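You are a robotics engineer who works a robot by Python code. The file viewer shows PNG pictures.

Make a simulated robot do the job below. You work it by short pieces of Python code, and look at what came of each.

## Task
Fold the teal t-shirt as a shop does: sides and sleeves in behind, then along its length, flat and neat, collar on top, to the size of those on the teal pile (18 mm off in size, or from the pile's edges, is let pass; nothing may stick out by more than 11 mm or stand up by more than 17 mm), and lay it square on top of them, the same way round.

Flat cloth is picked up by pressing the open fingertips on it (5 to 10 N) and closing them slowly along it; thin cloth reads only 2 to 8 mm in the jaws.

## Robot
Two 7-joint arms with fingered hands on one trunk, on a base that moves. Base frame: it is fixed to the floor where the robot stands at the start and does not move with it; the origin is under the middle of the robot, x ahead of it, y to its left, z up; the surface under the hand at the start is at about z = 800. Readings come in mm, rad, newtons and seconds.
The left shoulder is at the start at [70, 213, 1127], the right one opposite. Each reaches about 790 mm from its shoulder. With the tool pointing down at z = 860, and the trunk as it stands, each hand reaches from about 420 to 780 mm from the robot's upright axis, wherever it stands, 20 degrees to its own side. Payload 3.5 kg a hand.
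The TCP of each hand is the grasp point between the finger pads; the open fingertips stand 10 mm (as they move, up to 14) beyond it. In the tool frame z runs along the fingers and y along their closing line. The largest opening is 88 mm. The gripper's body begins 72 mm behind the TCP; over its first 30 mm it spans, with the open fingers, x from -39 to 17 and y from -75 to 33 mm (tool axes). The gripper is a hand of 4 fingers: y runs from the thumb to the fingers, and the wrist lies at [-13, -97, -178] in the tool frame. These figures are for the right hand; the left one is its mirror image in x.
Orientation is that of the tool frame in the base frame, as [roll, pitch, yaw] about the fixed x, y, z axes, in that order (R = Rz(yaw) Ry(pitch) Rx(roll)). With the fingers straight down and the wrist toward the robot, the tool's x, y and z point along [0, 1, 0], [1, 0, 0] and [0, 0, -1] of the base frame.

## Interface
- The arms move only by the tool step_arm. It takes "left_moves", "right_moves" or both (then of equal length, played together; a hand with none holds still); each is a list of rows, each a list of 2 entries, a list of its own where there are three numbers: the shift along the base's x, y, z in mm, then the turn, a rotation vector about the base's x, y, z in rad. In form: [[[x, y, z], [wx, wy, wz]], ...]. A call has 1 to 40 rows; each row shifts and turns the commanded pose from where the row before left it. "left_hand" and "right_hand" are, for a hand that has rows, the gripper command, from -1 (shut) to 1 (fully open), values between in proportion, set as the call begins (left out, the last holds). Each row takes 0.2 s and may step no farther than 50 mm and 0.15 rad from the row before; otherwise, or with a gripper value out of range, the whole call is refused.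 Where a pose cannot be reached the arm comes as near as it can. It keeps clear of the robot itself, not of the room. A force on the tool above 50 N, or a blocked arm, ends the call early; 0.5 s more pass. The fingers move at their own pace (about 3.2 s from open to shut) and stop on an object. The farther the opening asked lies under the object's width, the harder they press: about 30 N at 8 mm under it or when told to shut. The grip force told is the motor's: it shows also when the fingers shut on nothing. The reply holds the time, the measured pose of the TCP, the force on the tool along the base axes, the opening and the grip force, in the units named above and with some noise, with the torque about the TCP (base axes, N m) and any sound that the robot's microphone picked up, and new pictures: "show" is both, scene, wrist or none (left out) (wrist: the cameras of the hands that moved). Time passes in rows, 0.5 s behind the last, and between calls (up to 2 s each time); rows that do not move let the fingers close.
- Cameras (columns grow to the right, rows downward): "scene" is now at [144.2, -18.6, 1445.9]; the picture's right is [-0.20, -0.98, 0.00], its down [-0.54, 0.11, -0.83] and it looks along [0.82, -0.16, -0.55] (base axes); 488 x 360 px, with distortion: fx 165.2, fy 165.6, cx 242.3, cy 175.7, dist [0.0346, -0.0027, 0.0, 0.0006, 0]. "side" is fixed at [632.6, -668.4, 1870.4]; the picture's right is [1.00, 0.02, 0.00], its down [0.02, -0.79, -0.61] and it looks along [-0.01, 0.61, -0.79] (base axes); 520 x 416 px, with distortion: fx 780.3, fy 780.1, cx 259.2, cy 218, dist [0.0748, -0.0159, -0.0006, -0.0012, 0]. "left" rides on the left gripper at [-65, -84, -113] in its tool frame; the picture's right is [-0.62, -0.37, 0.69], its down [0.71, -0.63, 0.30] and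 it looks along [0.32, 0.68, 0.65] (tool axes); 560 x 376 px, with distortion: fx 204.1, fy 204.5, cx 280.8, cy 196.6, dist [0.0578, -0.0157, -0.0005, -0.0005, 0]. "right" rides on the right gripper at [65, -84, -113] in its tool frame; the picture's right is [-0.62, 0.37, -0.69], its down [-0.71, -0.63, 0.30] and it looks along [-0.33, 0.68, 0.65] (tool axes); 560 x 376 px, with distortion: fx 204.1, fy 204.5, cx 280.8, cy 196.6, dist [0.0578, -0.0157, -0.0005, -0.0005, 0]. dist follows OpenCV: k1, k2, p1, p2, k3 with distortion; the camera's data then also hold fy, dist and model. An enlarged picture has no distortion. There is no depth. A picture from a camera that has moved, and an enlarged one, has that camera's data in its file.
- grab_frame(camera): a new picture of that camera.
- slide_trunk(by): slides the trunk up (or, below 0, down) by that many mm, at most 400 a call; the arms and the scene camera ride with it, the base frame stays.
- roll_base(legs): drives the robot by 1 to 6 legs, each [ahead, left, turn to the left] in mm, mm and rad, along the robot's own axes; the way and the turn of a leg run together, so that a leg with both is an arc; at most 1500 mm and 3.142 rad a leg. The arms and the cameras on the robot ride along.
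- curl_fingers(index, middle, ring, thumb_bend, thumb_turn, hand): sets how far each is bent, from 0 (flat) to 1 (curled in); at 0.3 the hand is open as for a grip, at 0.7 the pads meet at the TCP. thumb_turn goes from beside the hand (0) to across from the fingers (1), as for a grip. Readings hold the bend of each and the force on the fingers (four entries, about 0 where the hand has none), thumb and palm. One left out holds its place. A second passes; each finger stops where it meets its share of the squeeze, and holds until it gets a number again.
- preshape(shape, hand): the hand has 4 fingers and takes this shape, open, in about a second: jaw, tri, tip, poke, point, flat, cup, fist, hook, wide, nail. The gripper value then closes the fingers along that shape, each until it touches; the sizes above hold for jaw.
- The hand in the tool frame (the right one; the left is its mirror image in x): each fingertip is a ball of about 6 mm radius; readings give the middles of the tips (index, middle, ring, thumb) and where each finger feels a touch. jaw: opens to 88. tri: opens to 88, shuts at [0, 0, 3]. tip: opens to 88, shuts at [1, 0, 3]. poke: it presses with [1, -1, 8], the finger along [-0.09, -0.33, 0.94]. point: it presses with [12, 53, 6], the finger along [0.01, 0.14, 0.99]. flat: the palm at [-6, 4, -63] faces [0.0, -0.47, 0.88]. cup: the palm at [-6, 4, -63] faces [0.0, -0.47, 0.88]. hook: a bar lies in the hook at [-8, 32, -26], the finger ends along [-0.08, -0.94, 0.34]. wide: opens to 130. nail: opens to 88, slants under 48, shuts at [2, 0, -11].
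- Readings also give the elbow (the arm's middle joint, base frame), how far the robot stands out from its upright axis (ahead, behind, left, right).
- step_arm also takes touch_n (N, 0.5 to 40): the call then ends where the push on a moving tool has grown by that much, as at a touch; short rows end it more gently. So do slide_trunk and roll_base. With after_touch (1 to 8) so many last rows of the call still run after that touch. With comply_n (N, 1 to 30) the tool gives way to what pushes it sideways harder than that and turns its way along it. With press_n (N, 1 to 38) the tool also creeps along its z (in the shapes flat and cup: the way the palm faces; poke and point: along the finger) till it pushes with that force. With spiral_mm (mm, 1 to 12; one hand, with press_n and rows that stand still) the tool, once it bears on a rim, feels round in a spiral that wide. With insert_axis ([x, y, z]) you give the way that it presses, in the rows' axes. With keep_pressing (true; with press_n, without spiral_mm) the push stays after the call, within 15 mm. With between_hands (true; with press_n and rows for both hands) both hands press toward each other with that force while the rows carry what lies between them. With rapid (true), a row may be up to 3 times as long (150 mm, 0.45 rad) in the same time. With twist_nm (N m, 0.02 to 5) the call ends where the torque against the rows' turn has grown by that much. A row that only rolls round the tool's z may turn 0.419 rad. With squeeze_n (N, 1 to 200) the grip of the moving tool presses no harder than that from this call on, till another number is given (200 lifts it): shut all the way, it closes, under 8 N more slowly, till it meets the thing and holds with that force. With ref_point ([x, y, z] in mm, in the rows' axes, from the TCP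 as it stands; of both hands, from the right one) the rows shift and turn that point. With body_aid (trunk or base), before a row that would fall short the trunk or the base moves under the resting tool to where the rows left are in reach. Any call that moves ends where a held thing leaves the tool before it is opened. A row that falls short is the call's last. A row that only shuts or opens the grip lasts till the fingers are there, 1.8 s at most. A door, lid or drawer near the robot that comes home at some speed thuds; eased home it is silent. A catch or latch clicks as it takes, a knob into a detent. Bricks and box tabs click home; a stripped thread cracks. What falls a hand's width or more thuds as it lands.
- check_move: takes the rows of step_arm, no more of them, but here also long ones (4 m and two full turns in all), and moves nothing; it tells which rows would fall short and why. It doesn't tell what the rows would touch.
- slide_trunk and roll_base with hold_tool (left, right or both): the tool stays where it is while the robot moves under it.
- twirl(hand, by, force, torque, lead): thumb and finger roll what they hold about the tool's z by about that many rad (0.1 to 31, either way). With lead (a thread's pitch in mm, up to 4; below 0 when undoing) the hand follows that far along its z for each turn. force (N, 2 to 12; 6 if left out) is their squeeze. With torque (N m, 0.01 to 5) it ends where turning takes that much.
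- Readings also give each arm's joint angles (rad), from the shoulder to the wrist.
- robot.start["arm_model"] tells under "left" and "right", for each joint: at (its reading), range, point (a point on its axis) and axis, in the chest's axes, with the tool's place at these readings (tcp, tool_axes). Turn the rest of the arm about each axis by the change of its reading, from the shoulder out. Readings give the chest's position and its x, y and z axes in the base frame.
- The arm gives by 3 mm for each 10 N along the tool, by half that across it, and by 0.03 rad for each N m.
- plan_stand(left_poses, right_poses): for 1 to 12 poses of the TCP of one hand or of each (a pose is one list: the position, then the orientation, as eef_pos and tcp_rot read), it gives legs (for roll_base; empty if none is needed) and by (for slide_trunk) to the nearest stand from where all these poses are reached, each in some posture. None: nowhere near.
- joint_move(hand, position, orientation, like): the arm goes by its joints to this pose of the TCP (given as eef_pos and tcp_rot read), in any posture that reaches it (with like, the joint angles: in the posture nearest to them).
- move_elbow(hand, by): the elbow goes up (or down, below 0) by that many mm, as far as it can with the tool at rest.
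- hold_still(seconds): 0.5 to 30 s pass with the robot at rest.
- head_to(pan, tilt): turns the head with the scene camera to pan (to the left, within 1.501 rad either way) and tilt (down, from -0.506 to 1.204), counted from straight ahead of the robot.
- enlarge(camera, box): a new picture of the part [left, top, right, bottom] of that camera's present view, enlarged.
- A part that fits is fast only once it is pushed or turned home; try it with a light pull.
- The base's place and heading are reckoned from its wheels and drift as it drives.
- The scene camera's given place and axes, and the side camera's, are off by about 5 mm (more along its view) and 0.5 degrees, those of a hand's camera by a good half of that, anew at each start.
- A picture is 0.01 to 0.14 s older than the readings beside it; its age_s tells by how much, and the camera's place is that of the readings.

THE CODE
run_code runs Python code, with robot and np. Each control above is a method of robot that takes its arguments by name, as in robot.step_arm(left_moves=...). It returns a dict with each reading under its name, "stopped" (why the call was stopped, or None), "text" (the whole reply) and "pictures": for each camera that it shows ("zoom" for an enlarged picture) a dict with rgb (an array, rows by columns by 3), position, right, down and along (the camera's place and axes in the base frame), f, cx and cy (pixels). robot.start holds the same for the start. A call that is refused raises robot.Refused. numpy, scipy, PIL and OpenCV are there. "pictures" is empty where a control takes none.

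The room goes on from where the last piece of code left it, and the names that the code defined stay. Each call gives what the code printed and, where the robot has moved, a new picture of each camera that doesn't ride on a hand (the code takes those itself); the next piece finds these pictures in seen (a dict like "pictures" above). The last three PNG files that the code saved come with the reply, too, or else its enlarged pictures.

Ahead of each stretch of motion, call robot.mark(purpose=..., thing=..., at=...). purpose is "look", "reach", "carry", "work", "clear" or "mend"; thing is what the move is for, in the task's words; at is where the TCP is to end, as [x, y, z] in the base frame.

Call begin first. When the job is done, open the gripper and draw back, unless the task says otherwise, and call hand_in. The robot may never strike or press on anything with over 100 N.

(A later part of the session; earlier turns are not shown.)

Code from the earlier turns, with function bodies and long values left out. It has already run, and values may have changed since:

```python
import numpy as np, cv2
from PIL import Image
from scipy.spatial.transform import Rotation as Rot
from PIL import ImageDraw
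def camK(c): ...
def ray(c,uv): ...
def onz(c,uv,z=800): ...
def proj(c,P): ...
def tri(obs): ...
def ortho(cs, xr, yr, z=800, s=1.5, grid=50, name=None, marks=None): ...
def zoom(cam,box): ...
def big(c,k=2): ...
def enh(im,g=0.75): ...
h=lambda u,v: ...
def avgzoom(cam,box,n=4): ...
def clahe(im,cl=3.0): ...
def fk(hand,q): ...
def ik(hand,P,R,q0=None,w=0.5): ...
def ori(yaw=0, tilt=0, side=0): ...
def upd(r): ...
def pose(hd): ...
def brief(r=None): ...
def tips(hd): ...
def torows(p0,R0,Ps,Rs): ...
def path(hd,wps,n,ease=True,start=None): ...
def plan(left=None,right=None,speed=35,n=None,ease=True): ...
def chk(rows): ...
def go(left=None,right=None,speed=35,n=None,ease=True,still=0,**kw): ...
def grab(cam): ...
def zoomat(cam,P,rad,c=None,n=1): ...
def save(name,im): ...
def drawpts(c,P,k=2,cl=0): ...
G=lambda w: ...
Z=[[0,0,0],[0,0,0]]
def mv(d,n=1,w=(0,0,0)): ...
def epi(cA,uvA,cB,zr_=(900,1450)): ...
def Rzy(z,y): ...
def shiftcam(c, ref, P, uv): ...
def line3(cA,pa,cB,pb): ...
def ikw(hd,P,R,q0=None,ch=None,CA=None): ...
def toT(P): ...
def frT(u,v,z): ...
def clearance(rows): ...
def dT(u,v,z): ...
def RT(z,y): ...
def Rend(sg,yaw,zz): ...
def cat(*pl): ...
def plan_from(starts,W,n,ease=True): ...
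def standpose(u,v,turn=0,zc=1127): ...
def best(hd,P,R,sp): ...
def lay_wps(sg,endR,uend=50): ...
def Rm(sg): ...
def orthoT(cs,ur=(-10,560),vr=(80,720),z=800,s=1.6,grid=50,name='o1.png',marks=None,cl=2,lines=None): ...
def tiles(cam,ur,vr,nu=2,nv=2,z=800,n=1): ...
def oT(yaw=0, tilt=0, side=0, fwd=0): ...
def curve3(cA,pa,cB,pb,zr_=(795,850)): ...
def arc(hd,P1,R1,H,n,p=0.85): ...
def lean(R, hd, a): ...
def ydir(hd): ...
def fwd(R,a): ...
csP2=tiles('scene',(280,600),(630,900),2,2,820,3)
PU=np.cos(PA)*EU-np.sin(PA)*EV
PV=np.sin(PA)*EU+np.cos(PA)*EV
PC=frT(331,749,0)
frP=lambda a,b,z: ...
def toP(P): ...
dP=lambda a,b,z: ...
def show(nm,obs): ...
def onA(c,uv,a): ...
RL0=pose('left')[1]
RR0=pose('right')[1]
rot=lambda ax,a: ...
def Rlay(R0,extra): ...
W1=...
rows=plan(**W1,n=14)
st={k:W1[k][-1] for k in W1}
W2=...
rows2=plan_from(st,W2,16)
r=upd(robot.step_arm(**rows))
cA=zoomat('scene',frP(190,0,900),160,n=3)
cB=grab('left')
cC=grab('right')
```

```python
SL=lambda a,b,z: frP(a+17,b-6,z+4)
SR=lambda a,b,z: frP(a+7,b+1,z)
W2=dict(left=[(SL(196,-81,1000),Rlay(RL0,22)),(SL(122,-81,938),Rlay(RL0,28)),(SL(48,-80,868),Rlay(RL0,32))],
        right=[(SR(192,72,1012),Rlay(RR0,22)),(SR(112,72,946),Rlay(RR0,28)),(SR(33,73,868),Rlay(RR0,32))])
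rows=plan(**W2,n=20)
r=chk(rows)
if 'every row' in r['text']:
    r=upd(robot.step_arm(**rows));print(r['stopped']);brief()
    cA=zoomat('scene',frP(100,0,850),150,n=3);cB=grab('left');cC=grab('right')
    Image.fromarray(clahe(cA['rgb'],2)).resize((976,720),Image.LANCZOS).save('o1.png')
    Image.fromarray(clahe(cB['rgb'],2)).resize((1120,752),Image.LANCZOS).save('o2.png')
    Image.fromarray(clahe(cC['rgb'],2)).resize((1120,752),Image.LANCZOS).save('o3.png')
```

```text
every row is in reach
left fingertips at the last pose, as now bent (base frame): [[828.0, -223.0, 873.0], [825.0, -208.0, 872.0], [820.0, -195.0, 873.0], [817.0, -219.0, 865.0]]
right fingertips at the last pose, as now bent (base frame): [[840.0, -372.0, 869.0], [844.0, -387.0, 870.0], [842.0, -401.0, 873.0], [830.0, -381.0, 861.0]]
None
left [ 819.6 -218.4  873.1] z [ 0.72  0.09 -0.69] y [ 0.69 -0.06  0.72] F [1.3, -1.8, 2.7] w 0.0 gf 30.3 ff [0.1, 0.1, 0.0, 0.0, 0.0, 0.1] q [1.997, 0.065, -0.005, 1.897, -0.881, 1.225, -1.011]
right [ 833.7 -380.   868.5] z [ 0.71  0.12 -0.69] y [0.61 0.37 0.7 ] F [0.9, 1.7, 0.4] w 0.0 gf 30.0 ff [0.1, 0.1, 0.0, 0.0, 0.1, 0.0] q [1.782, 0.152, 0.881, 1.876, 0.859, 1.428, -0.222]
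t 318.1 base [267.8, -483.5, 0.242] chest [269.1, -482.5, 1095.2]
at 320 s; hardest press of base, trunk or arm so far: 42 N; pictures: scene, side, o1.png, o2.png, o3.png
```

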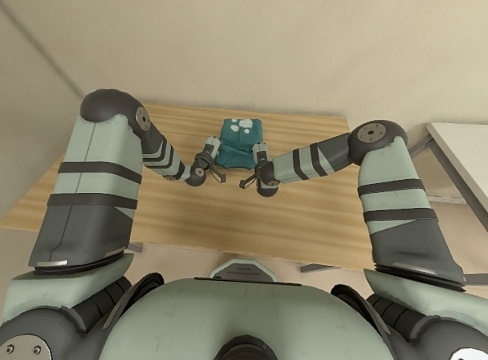

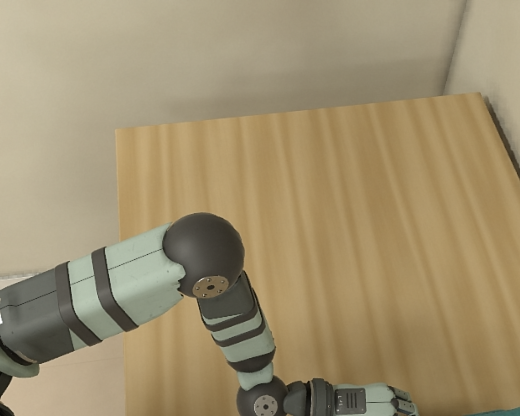

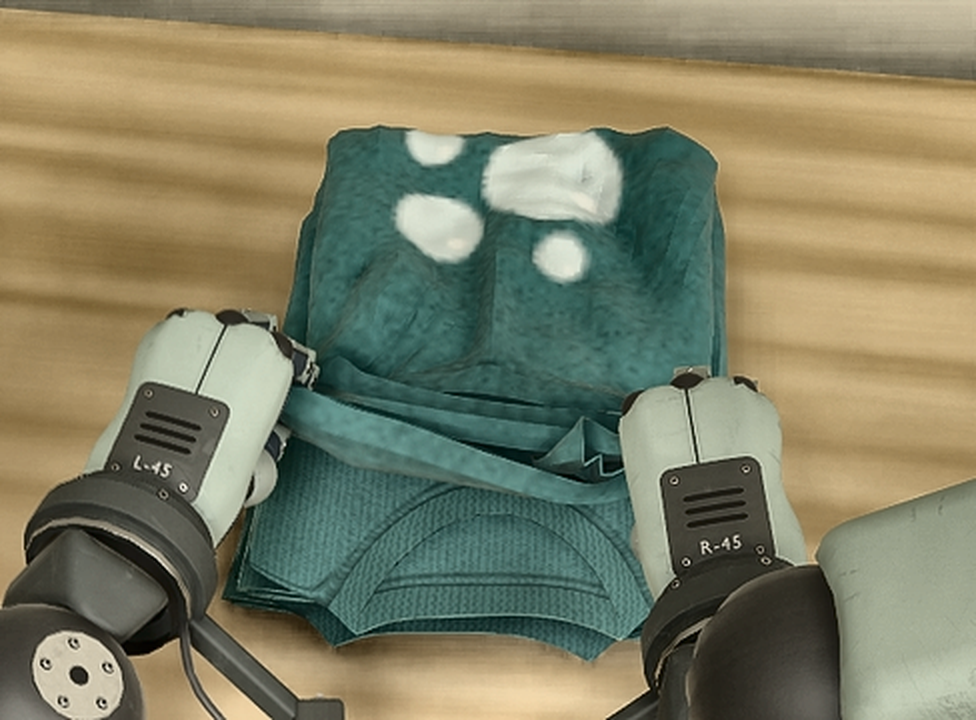

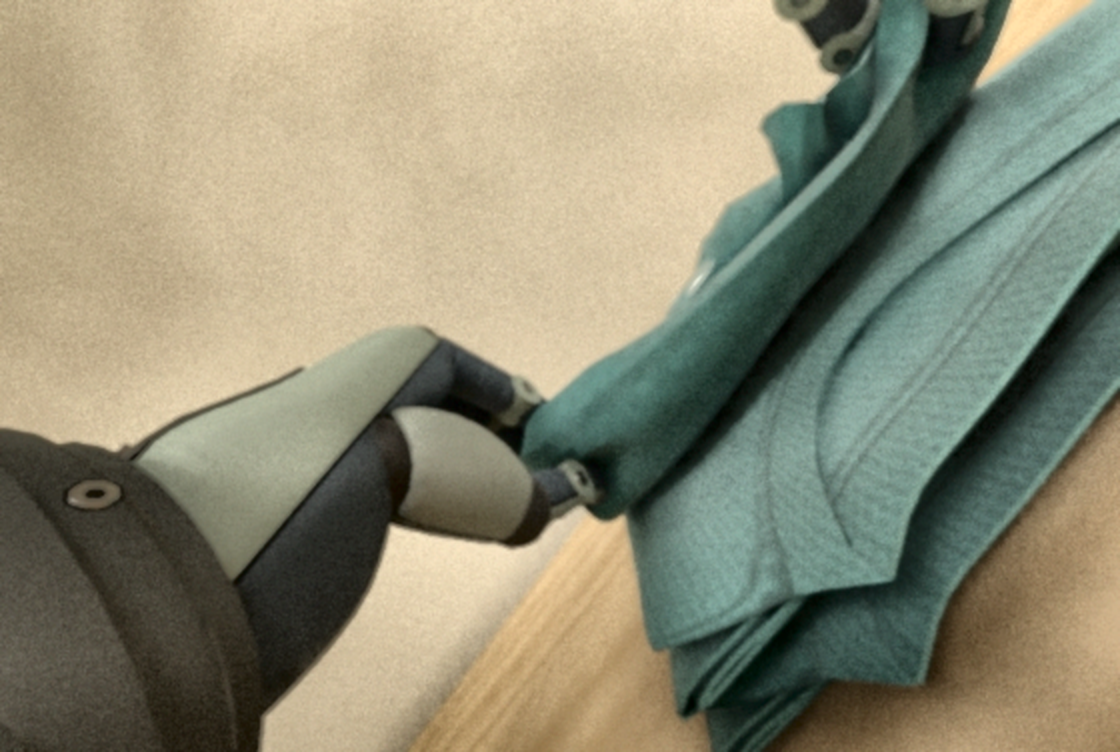

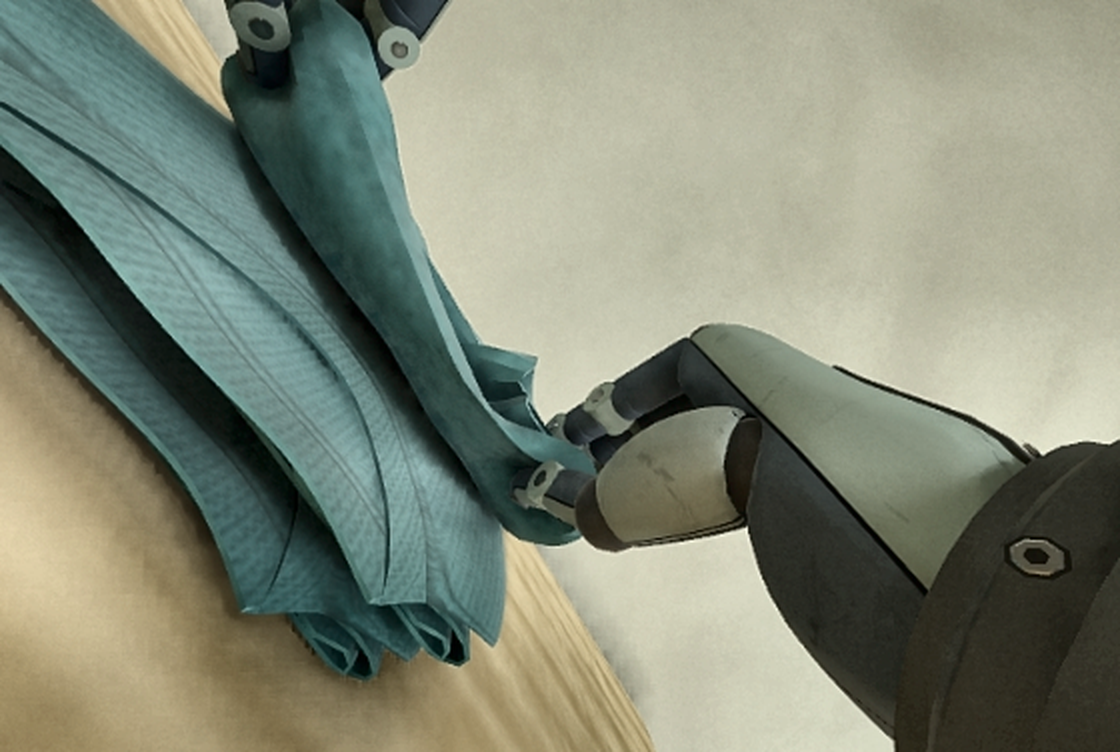

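```python
brief()
def orthoP(cs,ar=(-70,280),br=(-150,150),z=838,s=2.8,grid=20,name='o1.png',lines=None,marks=None,cl=2):
    if isinstance(cs,dict): cs=[cs]
    H=int((ar[1]-ar[0])*s);W=int((br[1]-br[0])*s)
    A=ar[1]-(np.arange(H)+.5)/s;B=br[0]+(np.arange(W)+.5)/s
    AA,BB=np.meshgrid(A,B,indexing='ij')
    P=PC+AA.reshape(-1,1)*PU+BB.reshape(-1,1)*PV+[0,0,z]
    out=np.zeros((H,W,3),np.uint8)
    for c in cs:
        uv=proj(c,P).reshape(H,W,2).astype(np.float32)
        im=cv2.remap(np.ascontiguousarray(c['rgb']),uv[...,0],uv[...,1],cv2.INTER_CUBIC)
        hh,w=c['rgb'].shape[:2]
        ok=(uv[...,0]>=1)&(uv[...,0]<w-2)&(uv[...,1]>=1)&(uv[...,1]<hh-2)
        out[ok]=im[ok]
    if name:
        I=Image.fromarray(clahe(out,cl) if cl else out);D=ImageDraw.Draw(I,'RGBA')
        for x in range(int(np.ceil(ar[0]/grid))*grid,int(ar[1])+1,grid):
            y=(ar[1]-x)*s;D.line([(0,y),(W,y)],fill=(255,255,255,55));D.text((2,y),str(x),fill=(255,0,0,255))
        for y in range(int(np.ceil(br[0]/grid))*grid,int(br[1])+1,grid):
            x=(y-br[0])*s;D.line([(x,0),(x,H)],fill=(255,255,255,55));D.text((x+1,2),str(y),fill=(0,0,255,255))
        for l in (lines or []):
            D.line([((m[1]-br[0])*s,(ar[1]-m[0])*s) for m in l],fill=(255,0,0,200))
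        for m in (marks or []):
            x=(m[1]-br[0])*s;y=(ar[1]-m[0])*s;D.ellipse([x-3,y-3,x+3,y+3],outline=(255,0,0,255))
        I.save(name)
    return out
OUT=[[(1,-93),(76,-97),(200,-95),(214,-84),(217,3),(214,84),(202,92),(85,96),(-2,98),(-12,70),(-24,55),(-14,4),(-26,-47),(-12,-65),(1,-93)]]
cs=tiles('scene',(280,620),(620,880),2,2,845,3)
orthoP(cs,z=856,name='o1.png',lines=OUT)
orthoP(csP2,z=838,name='o2.png',lines=OUT)
c=zoomat('side',frP(120,-90,840),150,n=3);Image.fromarray(clahe(c['rgb'],2)).resize((1040,832),Image.LANCZOS).save('o3.png')
print(toP(pose('left')[0]).round(),toP(pose('right')[0]).round(),toP(cs[0]['position']).round())
```

```text
left [ 819.6 -218.4  873.1] z [ 0.72  0.09 -0.69] y [ 0.69 -0.06  0.72] F [1.3, -1.8, 2.7] w 0.0 gf 30.3 ff [0.1, 0.1, 0.0, 0.0, 0.0, 0.1] q [1.997, 0.065, -0.005, 1.897, -0.881, 1.225, -1.011]
right [ 833.7 -380.   868.5] z [ 0.71  0.12 -0.69] y [0.61 0.37 0.7 ] F [0.9, 1.7, 0.4] w 0.0 gf 30.0 ff [0.1, 0.1, 0.0, 0.0, 0.1, 0.0] q [1.782, 0.152, 0.881, 1.876, 0.859, 1.428, -0.222]
t 318.1 base [267.8, -483.5, 0.242] chest [269.1, -482.5, 1095.2]
[ 65. -86. 873.] [ 39.  75. 868.] [-411.   33. 1380.]
at 323 s; hardest press of base, trunk or arm so far: 42 N; pictures: o1.png, o2.png, o3.png
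```

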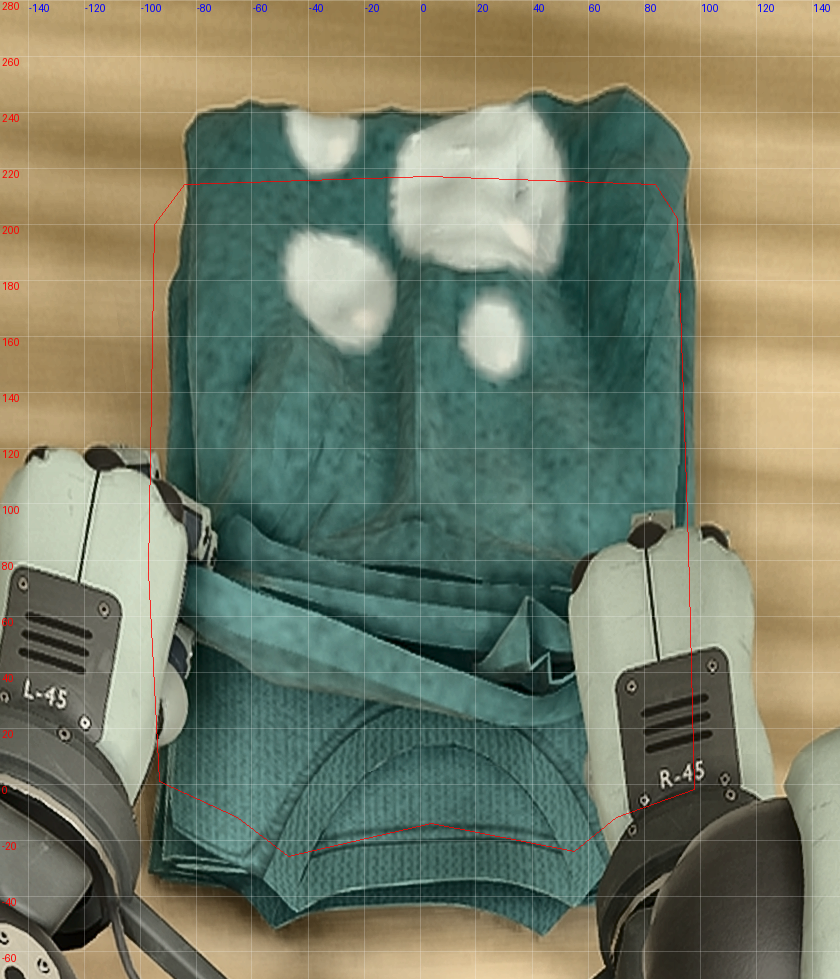

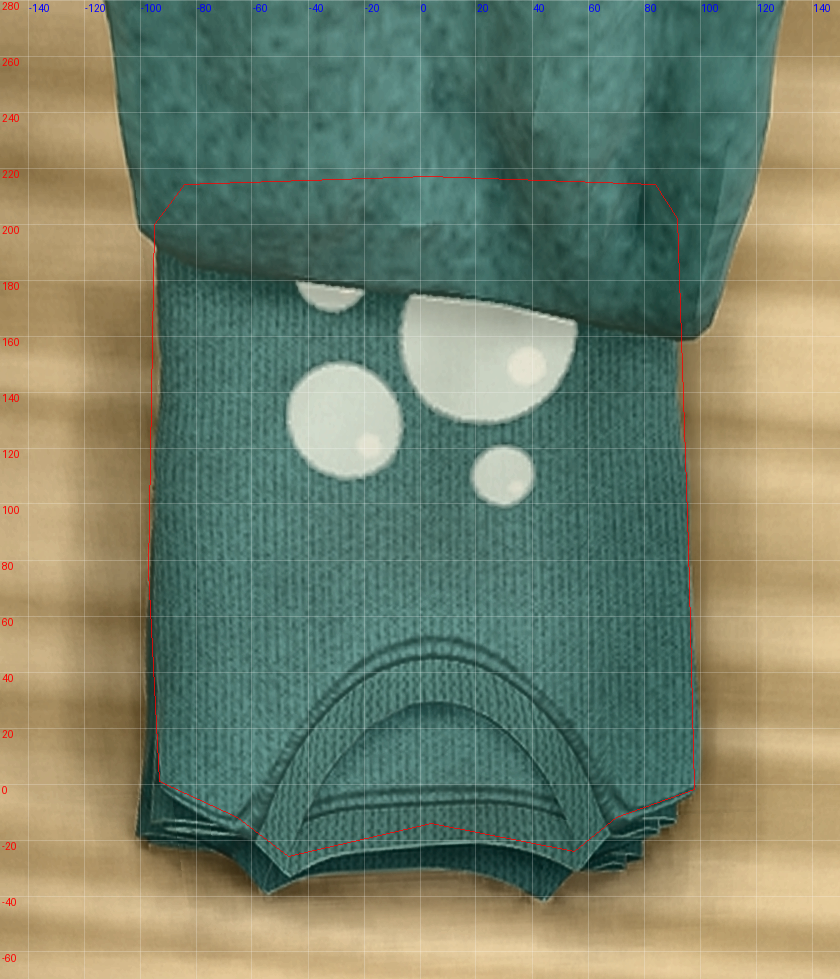

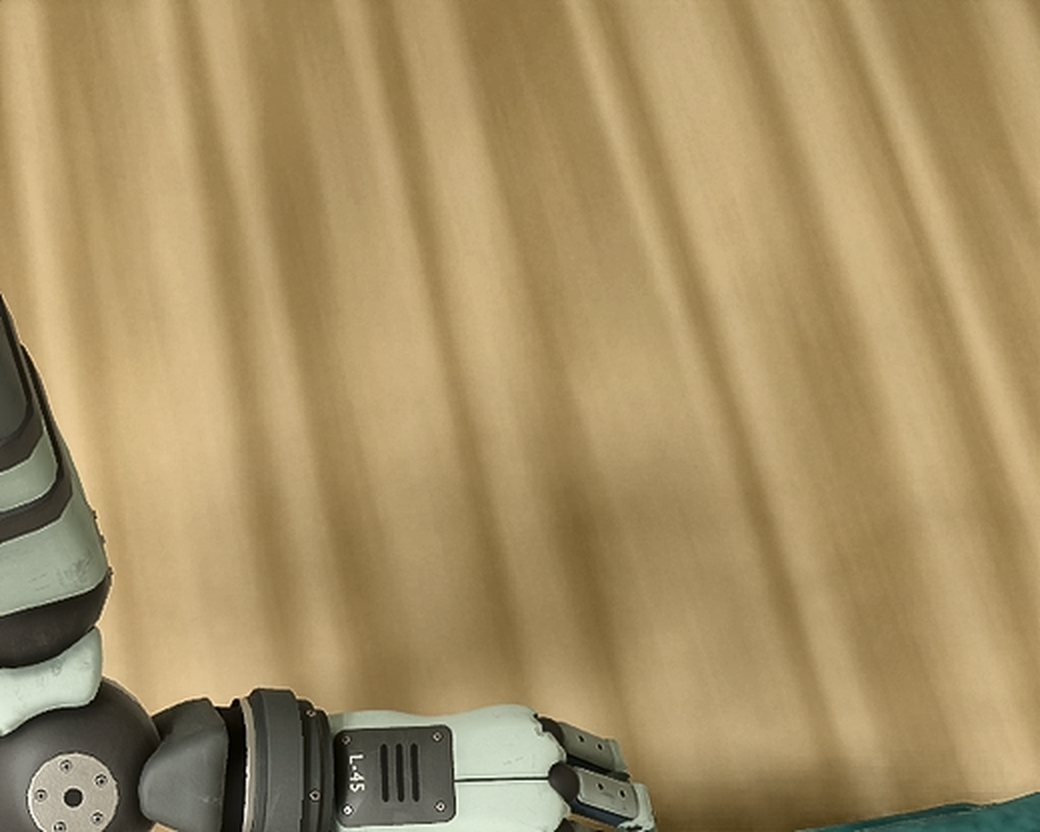

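```python
rows=plan(left=[(SL(31,-83,856),pose('left')[1])],right=[(SR(17,70,856),pose('right')[1])],n=5)
rel={'left_moves':mv(dP(0,0,6),3)+[Z]+mv(dP(-62,0,0),7)+mv(dP(-15,0,25),3),'right_moves':mv(dP(0,0,6),3)+[Z]+mv(dP(-52,0,0),7)+mv(dP(-12,0,25),3)}
r=chk(cat(rows,rel));clearance(cat(rows,rel))
if 'every row' in r['text']:
    r=upd(robot.step_arm(**rows));print(r['stopped']);brief()
    cs=tiles('scene',(280,620),(620,880),2,2,845,3)
    orthoP(cs,z=860,name='o1.png',lines=OUT)
    cB=grab('left');cC=grab('right')
    Image.fromarray(clahe(cB['rgb'],2)).resize((1120,752),Image.LANCZOS).save('o2.png')
    Image.fromarray(clahe(cC['rgb'],2)).resize((1120,752),Image.LANCZOS).save('o3.png')
```

```text
every row is in reach
left fingertips at the last pose, as now bent (base frame): [[736.0, -243.0, 891.0], [733.0, -228.0, 890.0], [728.0, -215.0, 891.0], [725.0, -238.0, 883.0]]
right fingertips at the last pose, as now bent (base frame): [[763.0, -388.0, 888.0], [767.0, -402.0, 889.0], [764.0, -417.0, 891.0], [752.0, -396.0, 880.0]]
left min elbow/wrist v 572 (wall touch at -157) min z 914 end q [ 2.18 -0.37 -0.11  2.3  -0.27  1.59 -0.08] err 0.0
right min elbow/wrist v 858 (wall touch at -157) min z 913 end q [ 1.45  0.42  1.31  2.18  0.83  1.73 -0.72] err 0.0
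None
left [ 803.4 -219.8  861.5] z [ 0.72  0.09 -0.68] y [ 0.69 -0.06  0.72] F [3.8, -1.6, 7.9] w 0.0 gf 30.4 ff [0.1, 0.1, 0.0, 0.0, 0.1, 0.0] q [1.944, -0.07, -0.157, 1.911, -1.091, 1.328, -1.028]
right [ 818.6 -380.6  857.4] z [ 0.72  0.12 -0.68] y [0.61 0.37 0.7 ] F [2.0, 1.3, 2.8] w 0.0 gf 29.9 ff [0.1, 0.1, 0.0, 0.1, 0.0, 0.1] q [1.702, 0.178, 0.935, 1.894, 0.885, 1.508, -0.26]
t 323.9 base [267.8, -483.5, 0.242] chest [268.7, -482.8, 1095.3]
at 328 s; hardest press of base, trunk or arm so far: 42 N; pictures: scene, side, o1.png, o2.png, o3.png
```

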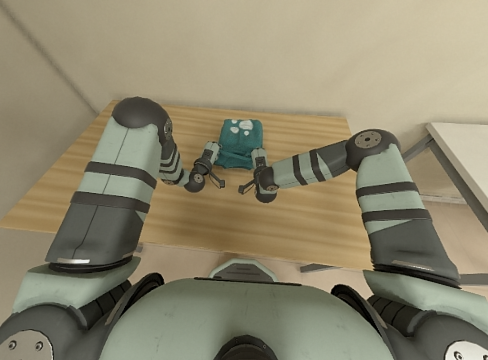

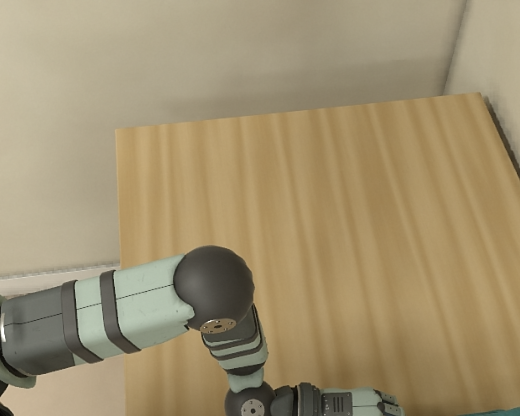

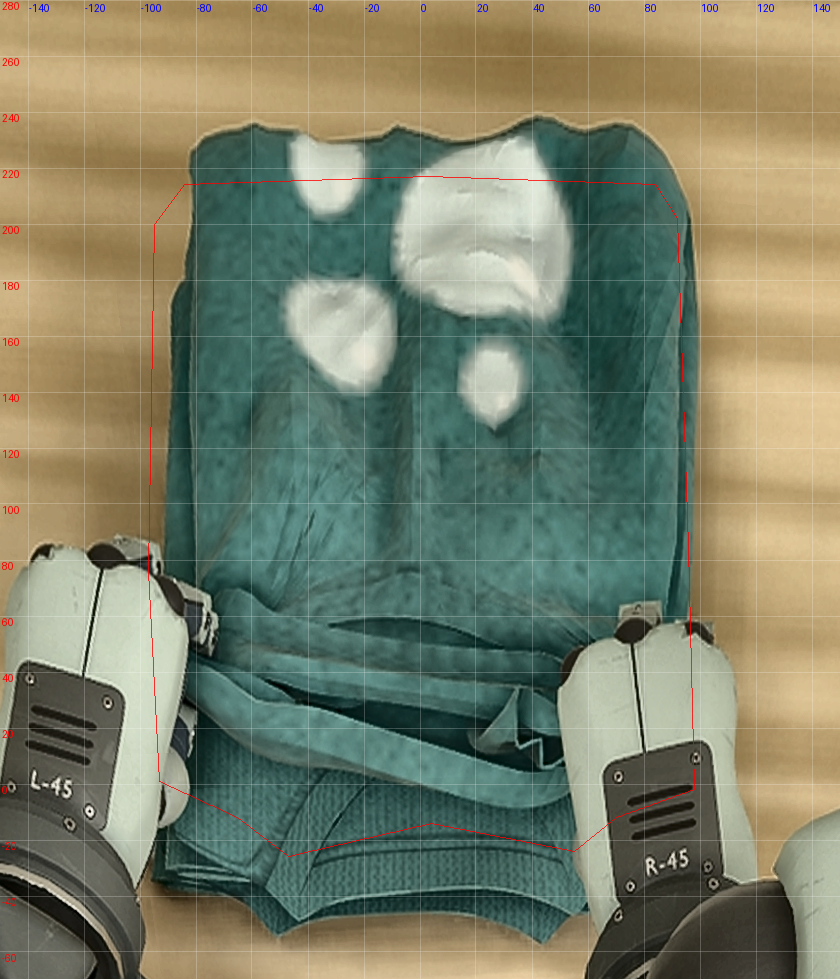

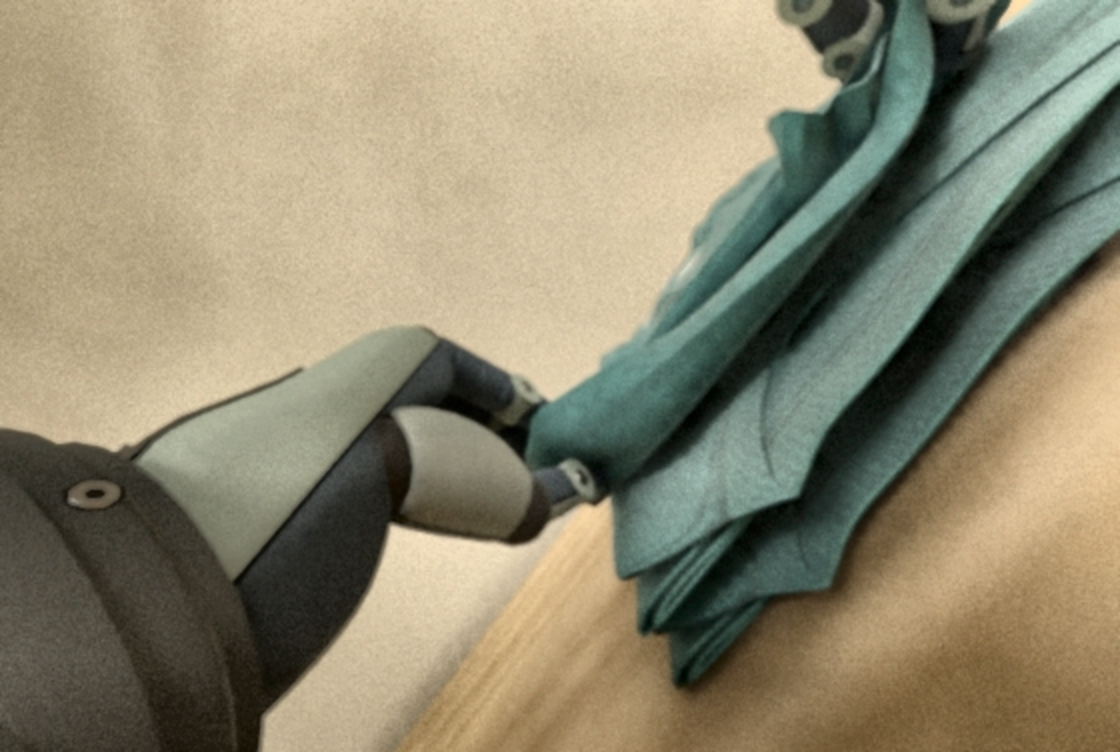

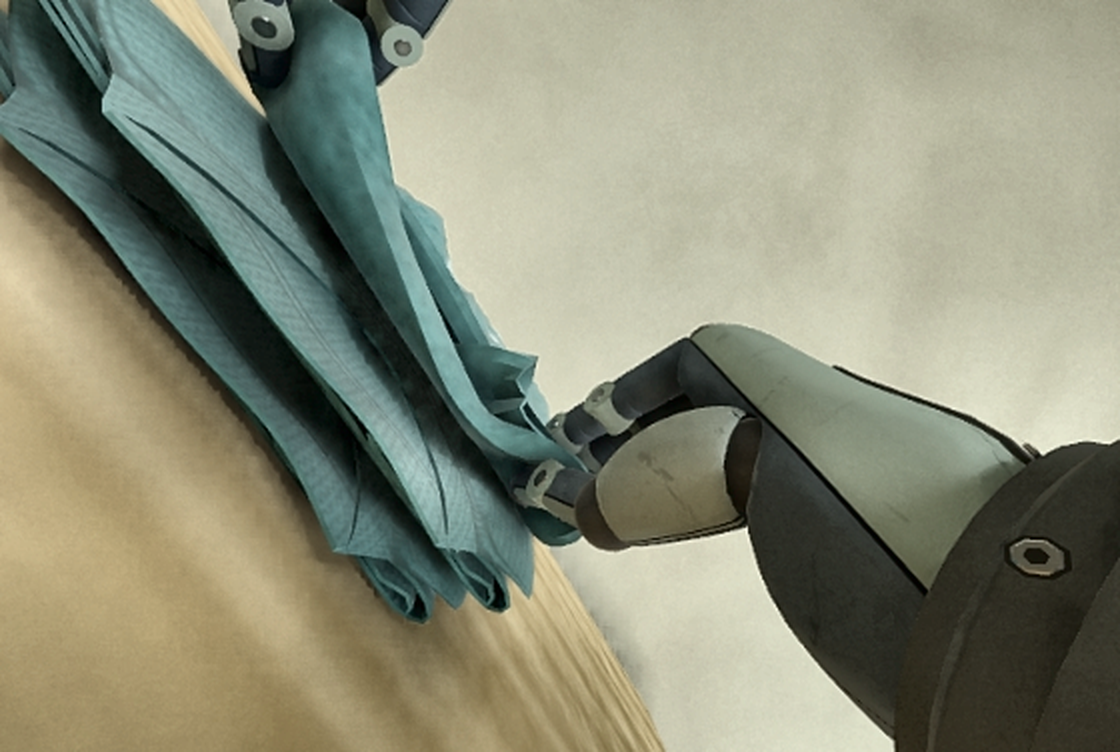

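```python
rows={'left_moves':mv(dP(-7,-1,3),3),'right_moves':mv(dP(-9,-1,2),3)}
rel={'left_moves':mv(dP(0,0,7),3)+[Z]+mv(dP(-58,0,0),7)+mv(dP(-8,0,22),3),'right_moves':mv(dP(0,0,7),3)+[Z]+mv(dP(-46,0,0),7)+mv(dP(-6,0,22),3)}
r=chk(cat(rows,rel));clearance(cat(rows,rel))
if 'every row' in r['text']:
    r=upd(robot.step_arm(**rows));print(r['stopped']);brief()
    robot.mark(purpose='clear',thing='folded teal t-shirt on the pile',at=[float(x) for x in SR(-44,69,887)])
    r=upd(robot.step_arm(**rel,left_hand=G(18),right_hand=G(18)));print(r['stopped']);brief()
    cs=tiles('scene',(280,620),(620,880),2,2,845,3)
    orthoP(cs,z=860,name='o1.png',lines=OUT)
    cB=zoomat('left',frP(40,-30,855),100,n=3);cC=zoomat('right',frP(40,30,855),100,n=2)
    Image.fromarray(clahe(cB['rgb'],2)).resize((1120,752),Image.LANCZOS).save('o2.png')
    Image.fromarray(clahe(cC['rgb'],2)).resize((1120,752),Image.LANCZOS).save('o3.png')
```

```text
every row is in reach
left fingertips at the last pose, as now bent (base frame): [[740.0, -240.0, 893.0], [737.0, -225.0, 890.0], [732.0, -212.0, 891.0], [729.0, -236.0, 884.0]]
right fingertips at the last pose, as now bent (base frame): [[766.0, -386.0, 889.0], [769.0, -401.0, 889.0], [766.0, -415.0, 891.0], [755.0, -394.0, 880.0]]
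left min elbow/wrist v 605 (wall touch at -157) min z 915 end q [ 2.19 -0.37 -0.11  2.29 -0.28  1.57 -0.08] err 0.0
right min elbow/wrist v 857 (wall touch at -157) min z 914 end q [ 1.45  0.41  1.31  2.16  0.86  1.73 -0.7 ] err 0.0
None
left [ 796.7 -220.   863.6] z [ 0.72  0.09 -0.69] y [ 0.69 -0.06  0.72] F [2.9, -1.9, 5.7] w 0.0 gf 30.0 ff [0.1, 0.1, 0.1, 0.0, 0.0, 0.0] q [1.946, -0.126, -0.218, 1.937, -1.164, 1.36, -1.026]
right [ 809.7 -381.7  858.4] z [ 0.72  0.12 -0.69] y [0.61 0.37 0.7 ] F [1.6, 1.7, 1.8] w 0.0 gf 30.1 ff [0.0, 0.1, 0.0, 0.1, 0.1, 0.0] q [1.663, 0.215, 0.998, 1.927, 0.906, 1.546, -0.307]
t 331.9 base [267.8, -483.5, 0.242] chest [268.8, -483.0, 1095.2]
None
left [ 731.2 -235.6  890.8] z [ 0.72  0.09 -0.69] y [ 0.69 -0.06  0.72] F [0.6, -0.8, 1.9] w 20.8 gf 0.0 ff [0.0, 0.1, 0.0, 0.0, 0.1, 0.1] q [2.162, -0.089, 0.202, 2.295, 0.44, 1.587, 0.215]
right [ 758.9 -394.   887.3] z [ 0.71  0.12 -0.69] y [0.61 0.37 0.7 ] F [0.6, 0.2, 0.2] w 21.1 gf 0.0 ff [0.0, 0.0, 0.0, 0.1, 0.0, 0.1] q [1.44, 0.414, 1.323, 2.169, 0.86, 1.735, -0.705]
t 337.7 base [267.8, -483.5, 0.242] chest [268.5, -482.8, 1096.0]
at 338 s; hardest press of base, trunk or arm so far: 42 N; pictures: scene, side, o1.png, o2.png, o3.png
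```

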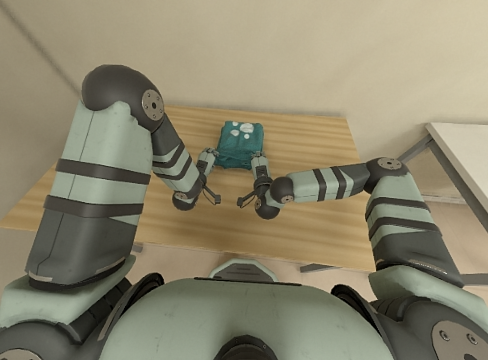

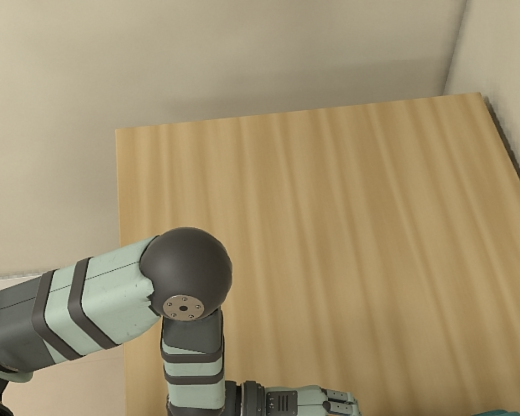

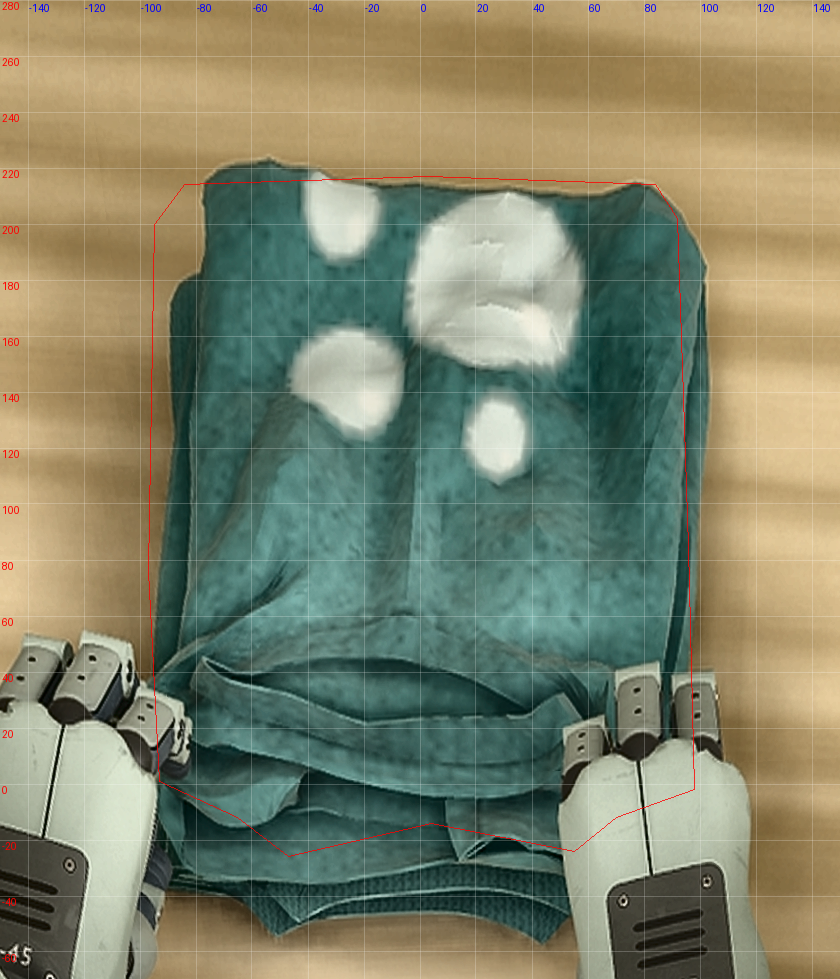

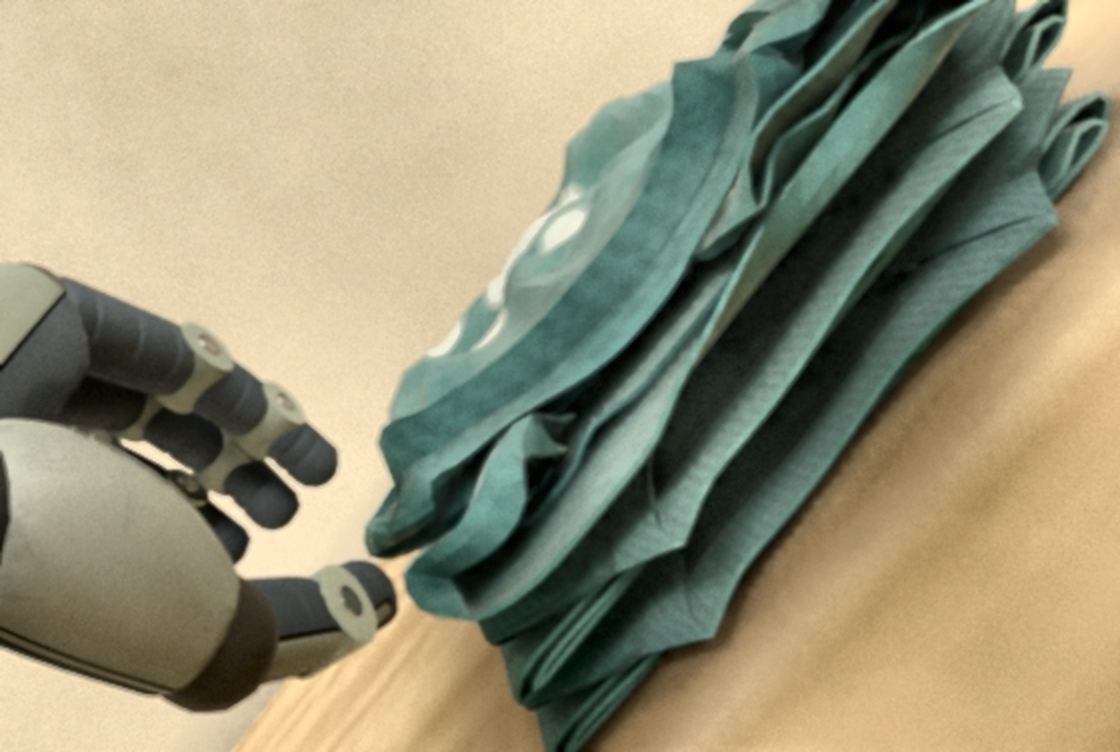

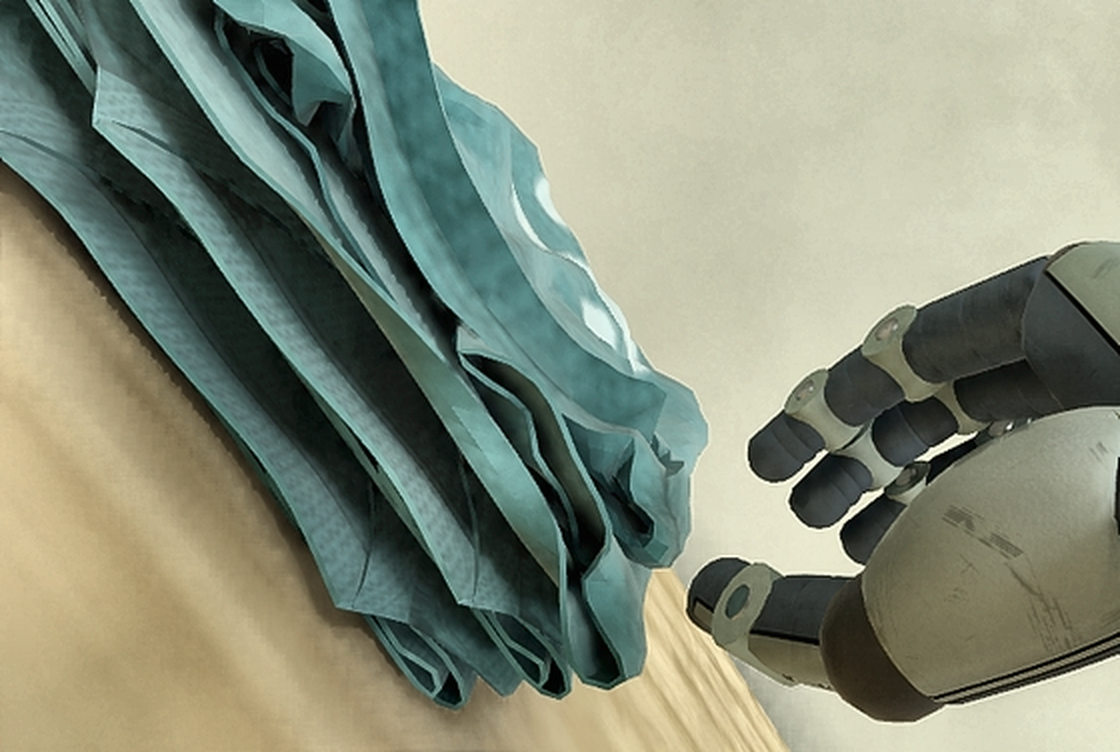

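```python
cA=zoomat('scene',frP(20,0,855),85,n=4)
Image.fromarray(clahe(cA['rgb'],2)).resize((976,720),Image.LANCZOS).save('o1.png')
cA2=zoomat('scene',frP(150,0,860),85,n=4)
Image.fromarray(clahe(cA2['rgb'],2)).resize((976,720),Image.LANCZOS).save('o2.png')
print(toP(cA['position']).round(),toP(cB['position']).round(),toP(cC['position']).round())
print(toP(pose('left')[0]).round(),toP(pose('right')[0]).round());print(toP(tips('left')).round(),toP(tips('right')).round())
```

```text
[-412.   34. 1381.] [-175.  -57.  902.] [-183.   18.  895.]
[-25. -90. 891.] [-37.  70. 887.]
[[ -13.  -82.  899.]
 [ -10.  -96.  901.]
 [ -10. -109.  904.]
 [ -34.  -94.  878.]] [[-24.  61. 894.]
 [-23.  76. 898.]
 [-22.  89. 902.]
 [-45.  74. 875.]]
at 338 s; hardest press of base, trunk or arm so far: 42 N; pictures: o1.png, o2.png
```

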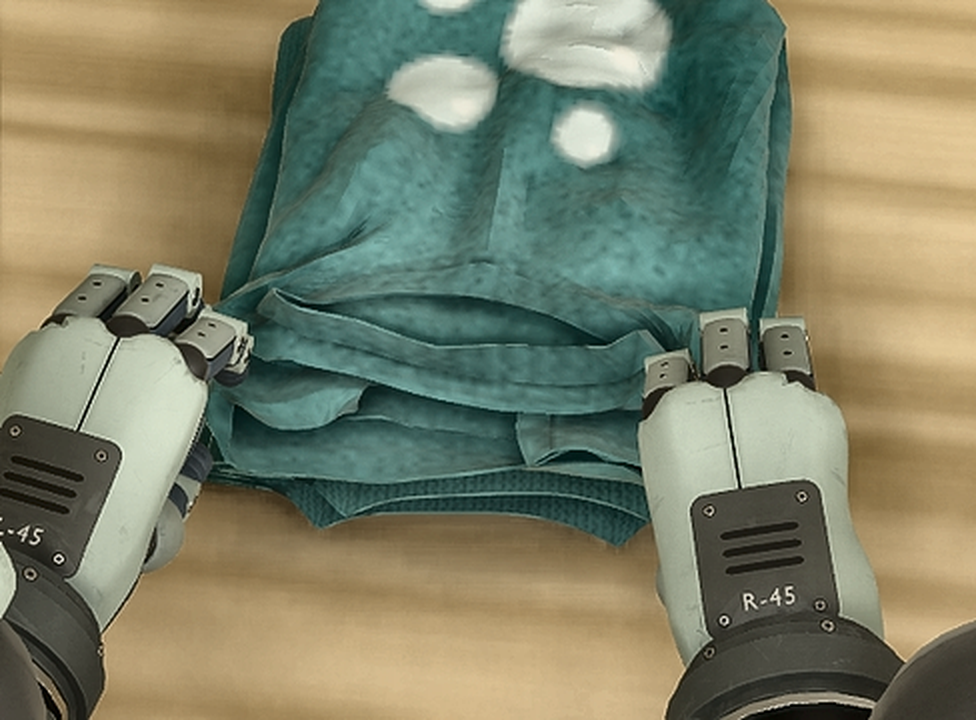

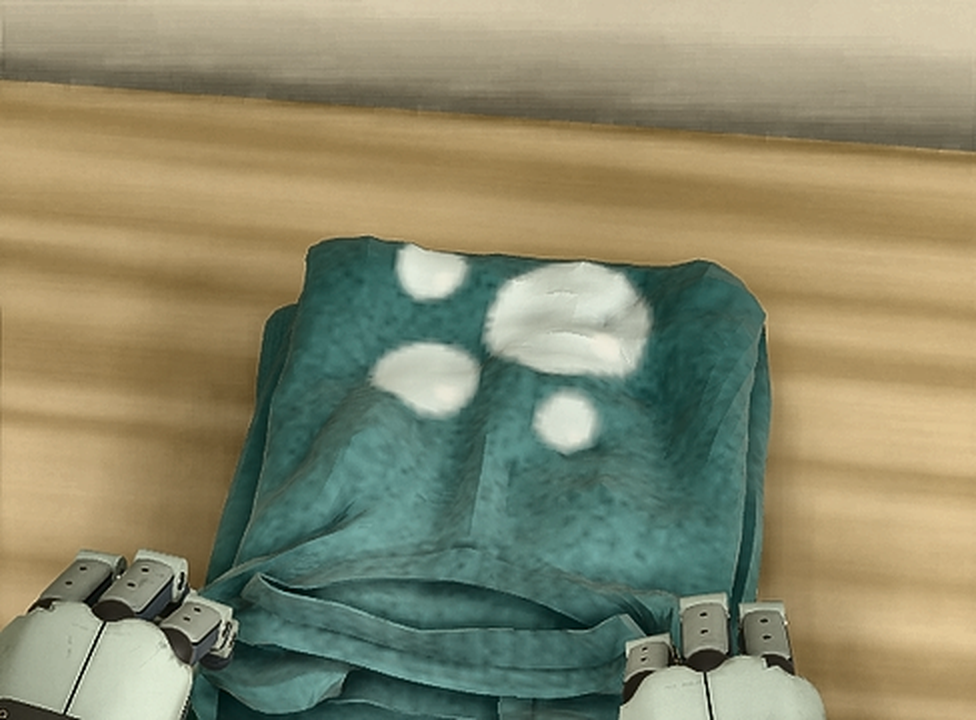

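```python
from scipy.optimize import least_squares
OBS={
'pile top Ltip':dict(S=(337,514),L=(686,548),R=(95,122)),
'pile low Ltip':dict(S=(322,529),L=(714,638)),
'pile low Rtip':dict(S=(619,546),L=(1055,226),R=(337,608)),
'pile top Rtip':dict(L=(1020,105),R=(460,603)),
'collar Rtip':dict(S=(644,329),L=(674,63),R=(665,392)),
'collar Ltip':dict(S=(271,288),L=(385,428)),
'R flap corner':dict(S=(526,464),R=(459,350),L=(757,160)),
'L flap corner':dict(S=(366,386),L=(572,414),R=(335,102)),
'small dot':dict(S=(584,136),L=(562,230),R=(601,322)),
}
CM=dict(S=cA,L=cB,R=cC)
def shc(c,d):
    c=dict(c);c['position']=np.array(c['position'])-dP(*d);return c
def res(x,keys):
    cm=dict(S=cA,L=shc(cB,x[:3]),R=shc(cC,x[3:]));o=[]
    for k in keys:
        ob=[(cm[n],h(*p)) for n,p in OBS[k].items()];X,e=tri2(ob);o+=e
    return np.r_[np.concatenate(o),0.08*(x-np.array([14,-6,4,7,1,0]))]
def tri2(obs):
    A=np.zeros((3,3));b=np.zeros(3);L=[]
    for c,uv in obs:
        p,v=ray(c,uv);v=v[0];M=np.eye(3)-np.outer(v,v);A+=M;b+=M@p;L.append((p,M))
    X=np.linalg.solve(A,b);return X,[M@(X-p) for p,M in L]
keys=['pile top Ltip','pile low Ltip','pile low Rtip','pile top Rtip','collar Rtip','collar Ltip','small dot']
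x=least_squares(res,[14,-6,4,7,1,0],args=(keys,)).x;print(x.round(1))
cm=dict(S=cA,L=shc(cB,x[:3]),R=shc(cC,x[3:]))
for k,v in OBS.items():
    X,e=tri2([(cm[n],h(*p)) for n,p in v.items()]);print(k,toP(X).round(),[round(float(np.linalg.norm(q)),1) for q in e])
```

```text
[16.6 -2.5  1.8  7.1 -1.2 -2.3]
pile top Ltip [-25. -51. 826.] [0.8, 1.5, 0.7]
pile low Ltip [-15. -61. 803.] [1.2, 1.2]
pile low Rtip [-20.  46. 806.] [1.0, 0.1, 0.9]
pile top Rtip [-25.  59. 828.] [0.0, 0.0]
collar Rtip [ 13.  49. 884.] [1.0, 0.2, 0.9]
collar Ltip [ 21. -71. 887.] [1.3, 1.3]
R flap corner [-31.  16. 861.] [3.8, 3.9, 4.4]
L flap corner [  4. -42. 856.] [2.3, 4.5, 3.6]
small dot [112.  27. 872.] [0.8, 1.4, 0.7]
at 338 s; hardest press of base, trunk or arm so far: 42 N; pictures: none, as the robot has not moved
```

```python
OL=np.array([16.6,-2.5,1.8]);OR=np.array([7.1,-1.2,-2.3])
SL=lambda a,b,z: frP(*(np.array([a,b,z])+OL));SR=lambda a,b,z: frP(*(np.array([a,b,z])+OR))
def oP(yaw,tilt,side=0,hd='left'): return lean(oT(yaw+5,tilt),hd,-side)
RcL=oP(-24,28,2,'left');RcR=oP(24,28,2,'right')
gL=SL(19,-62,877)-3*RcL[:,2];gR=SR(12,41,875)-3*RcR[:,2]
pL=gL-24*RcL[:,2];pR=gR-24*RcR[:,2]
print('cam gap',np.linalg.norm(gL+RcL@[-65,-84,-113]-gR-RcR@[65,-84,-113]),np.linalg.norm(pL+RcL@[-65,-84,-113]-pR-RcR@[65,-84,-113]))
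rows=plan(left=[(pL,RcL)],right=[(pR,RcR)],n=7)
r=chk(rows);clearance(rows)
if 'every row' in r['text']:
    robot.mark(purpose='reach',thing='collar of the folded teal t-shirt',at=[float(x) for x in gR])
    r=upd(robot.step_arm(**rows,left_hand=G(28),right_hand=G(28)));print(r['stopped']);brief()
    print(toP(tips('left')).round()-OL,toP(tips('right')).round()-OR)
    cB=zoomat('left',SL(15,-45,880),65,n=3);cC=zoomat('right',SR(12,25,880),65,n=2);cA=zoomat('scene',frP(20,-10,870),85,n=3)
    for c,nm,g,R in ((cB,'o2.png',gL,RcL),(cC,'o3.png',gR,RcR)):
        I=Image.fromarray(clahe(c['rgb'],2)).resize((1120,752),Image.LANCZOS);D=ImageDraw.Draw(I)
        for P,col in ((g+3*R[:,2],'red'),(g+R@[0,-20,2],'yellow'),(g+R@[0,20,3],'blue')):
            u,v=proj(c,P)[0]*2+.5;D.ellipse([u-6,v-6,u+6,v+6],outline=col,width=2)
        I.save(nm)
    Image.fromarray(clahe(cA['rgb'],2)).resize((976,720),Image.LANCZOS).save('o1.png')
```

```text
cam gap 100.04035016662985 110.5801800870346
left hand would fall short: row 2, 3, 4, 5, 6, 7 (row 2: the arm can't take that pose from this posture; short by 4.0 mm and 0.035 rad; another posture of the arm reaches the last pose; with body_aid the robot looks for a place from which the rows are in reach)
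left fingertips at the last pose, as now bent (base frame): [[799.0, -250.0, 907.0], [802.0, -236.0, 907.0], [803.0, -222.0, 909.0], [772.0, -240.0, 893.0]]
right fingertips at the last pose, as now bent (base frame): [[805.0, -346.0, 901.0], [815.0, -358.0, 901.0], [822.0, -368.0, 903.0], [786.0, -367.0, 887.0]]
left min elbow/wrist v 582 (wall touch at -157) min z 952 end q [ 1.97 -0.37 -0.04  2.18  1.44  1.72  1.62] err 82.1
right min elbow/wrist v 865 (wall touch at -157) min z 952 end q [ 1.96  0.45  0.88  2.02  0.21  0.82 -0.81] err 0.0
at 338 s; hardest press of base, trunk or arm so far: 42 N; pictures: scene, side
```

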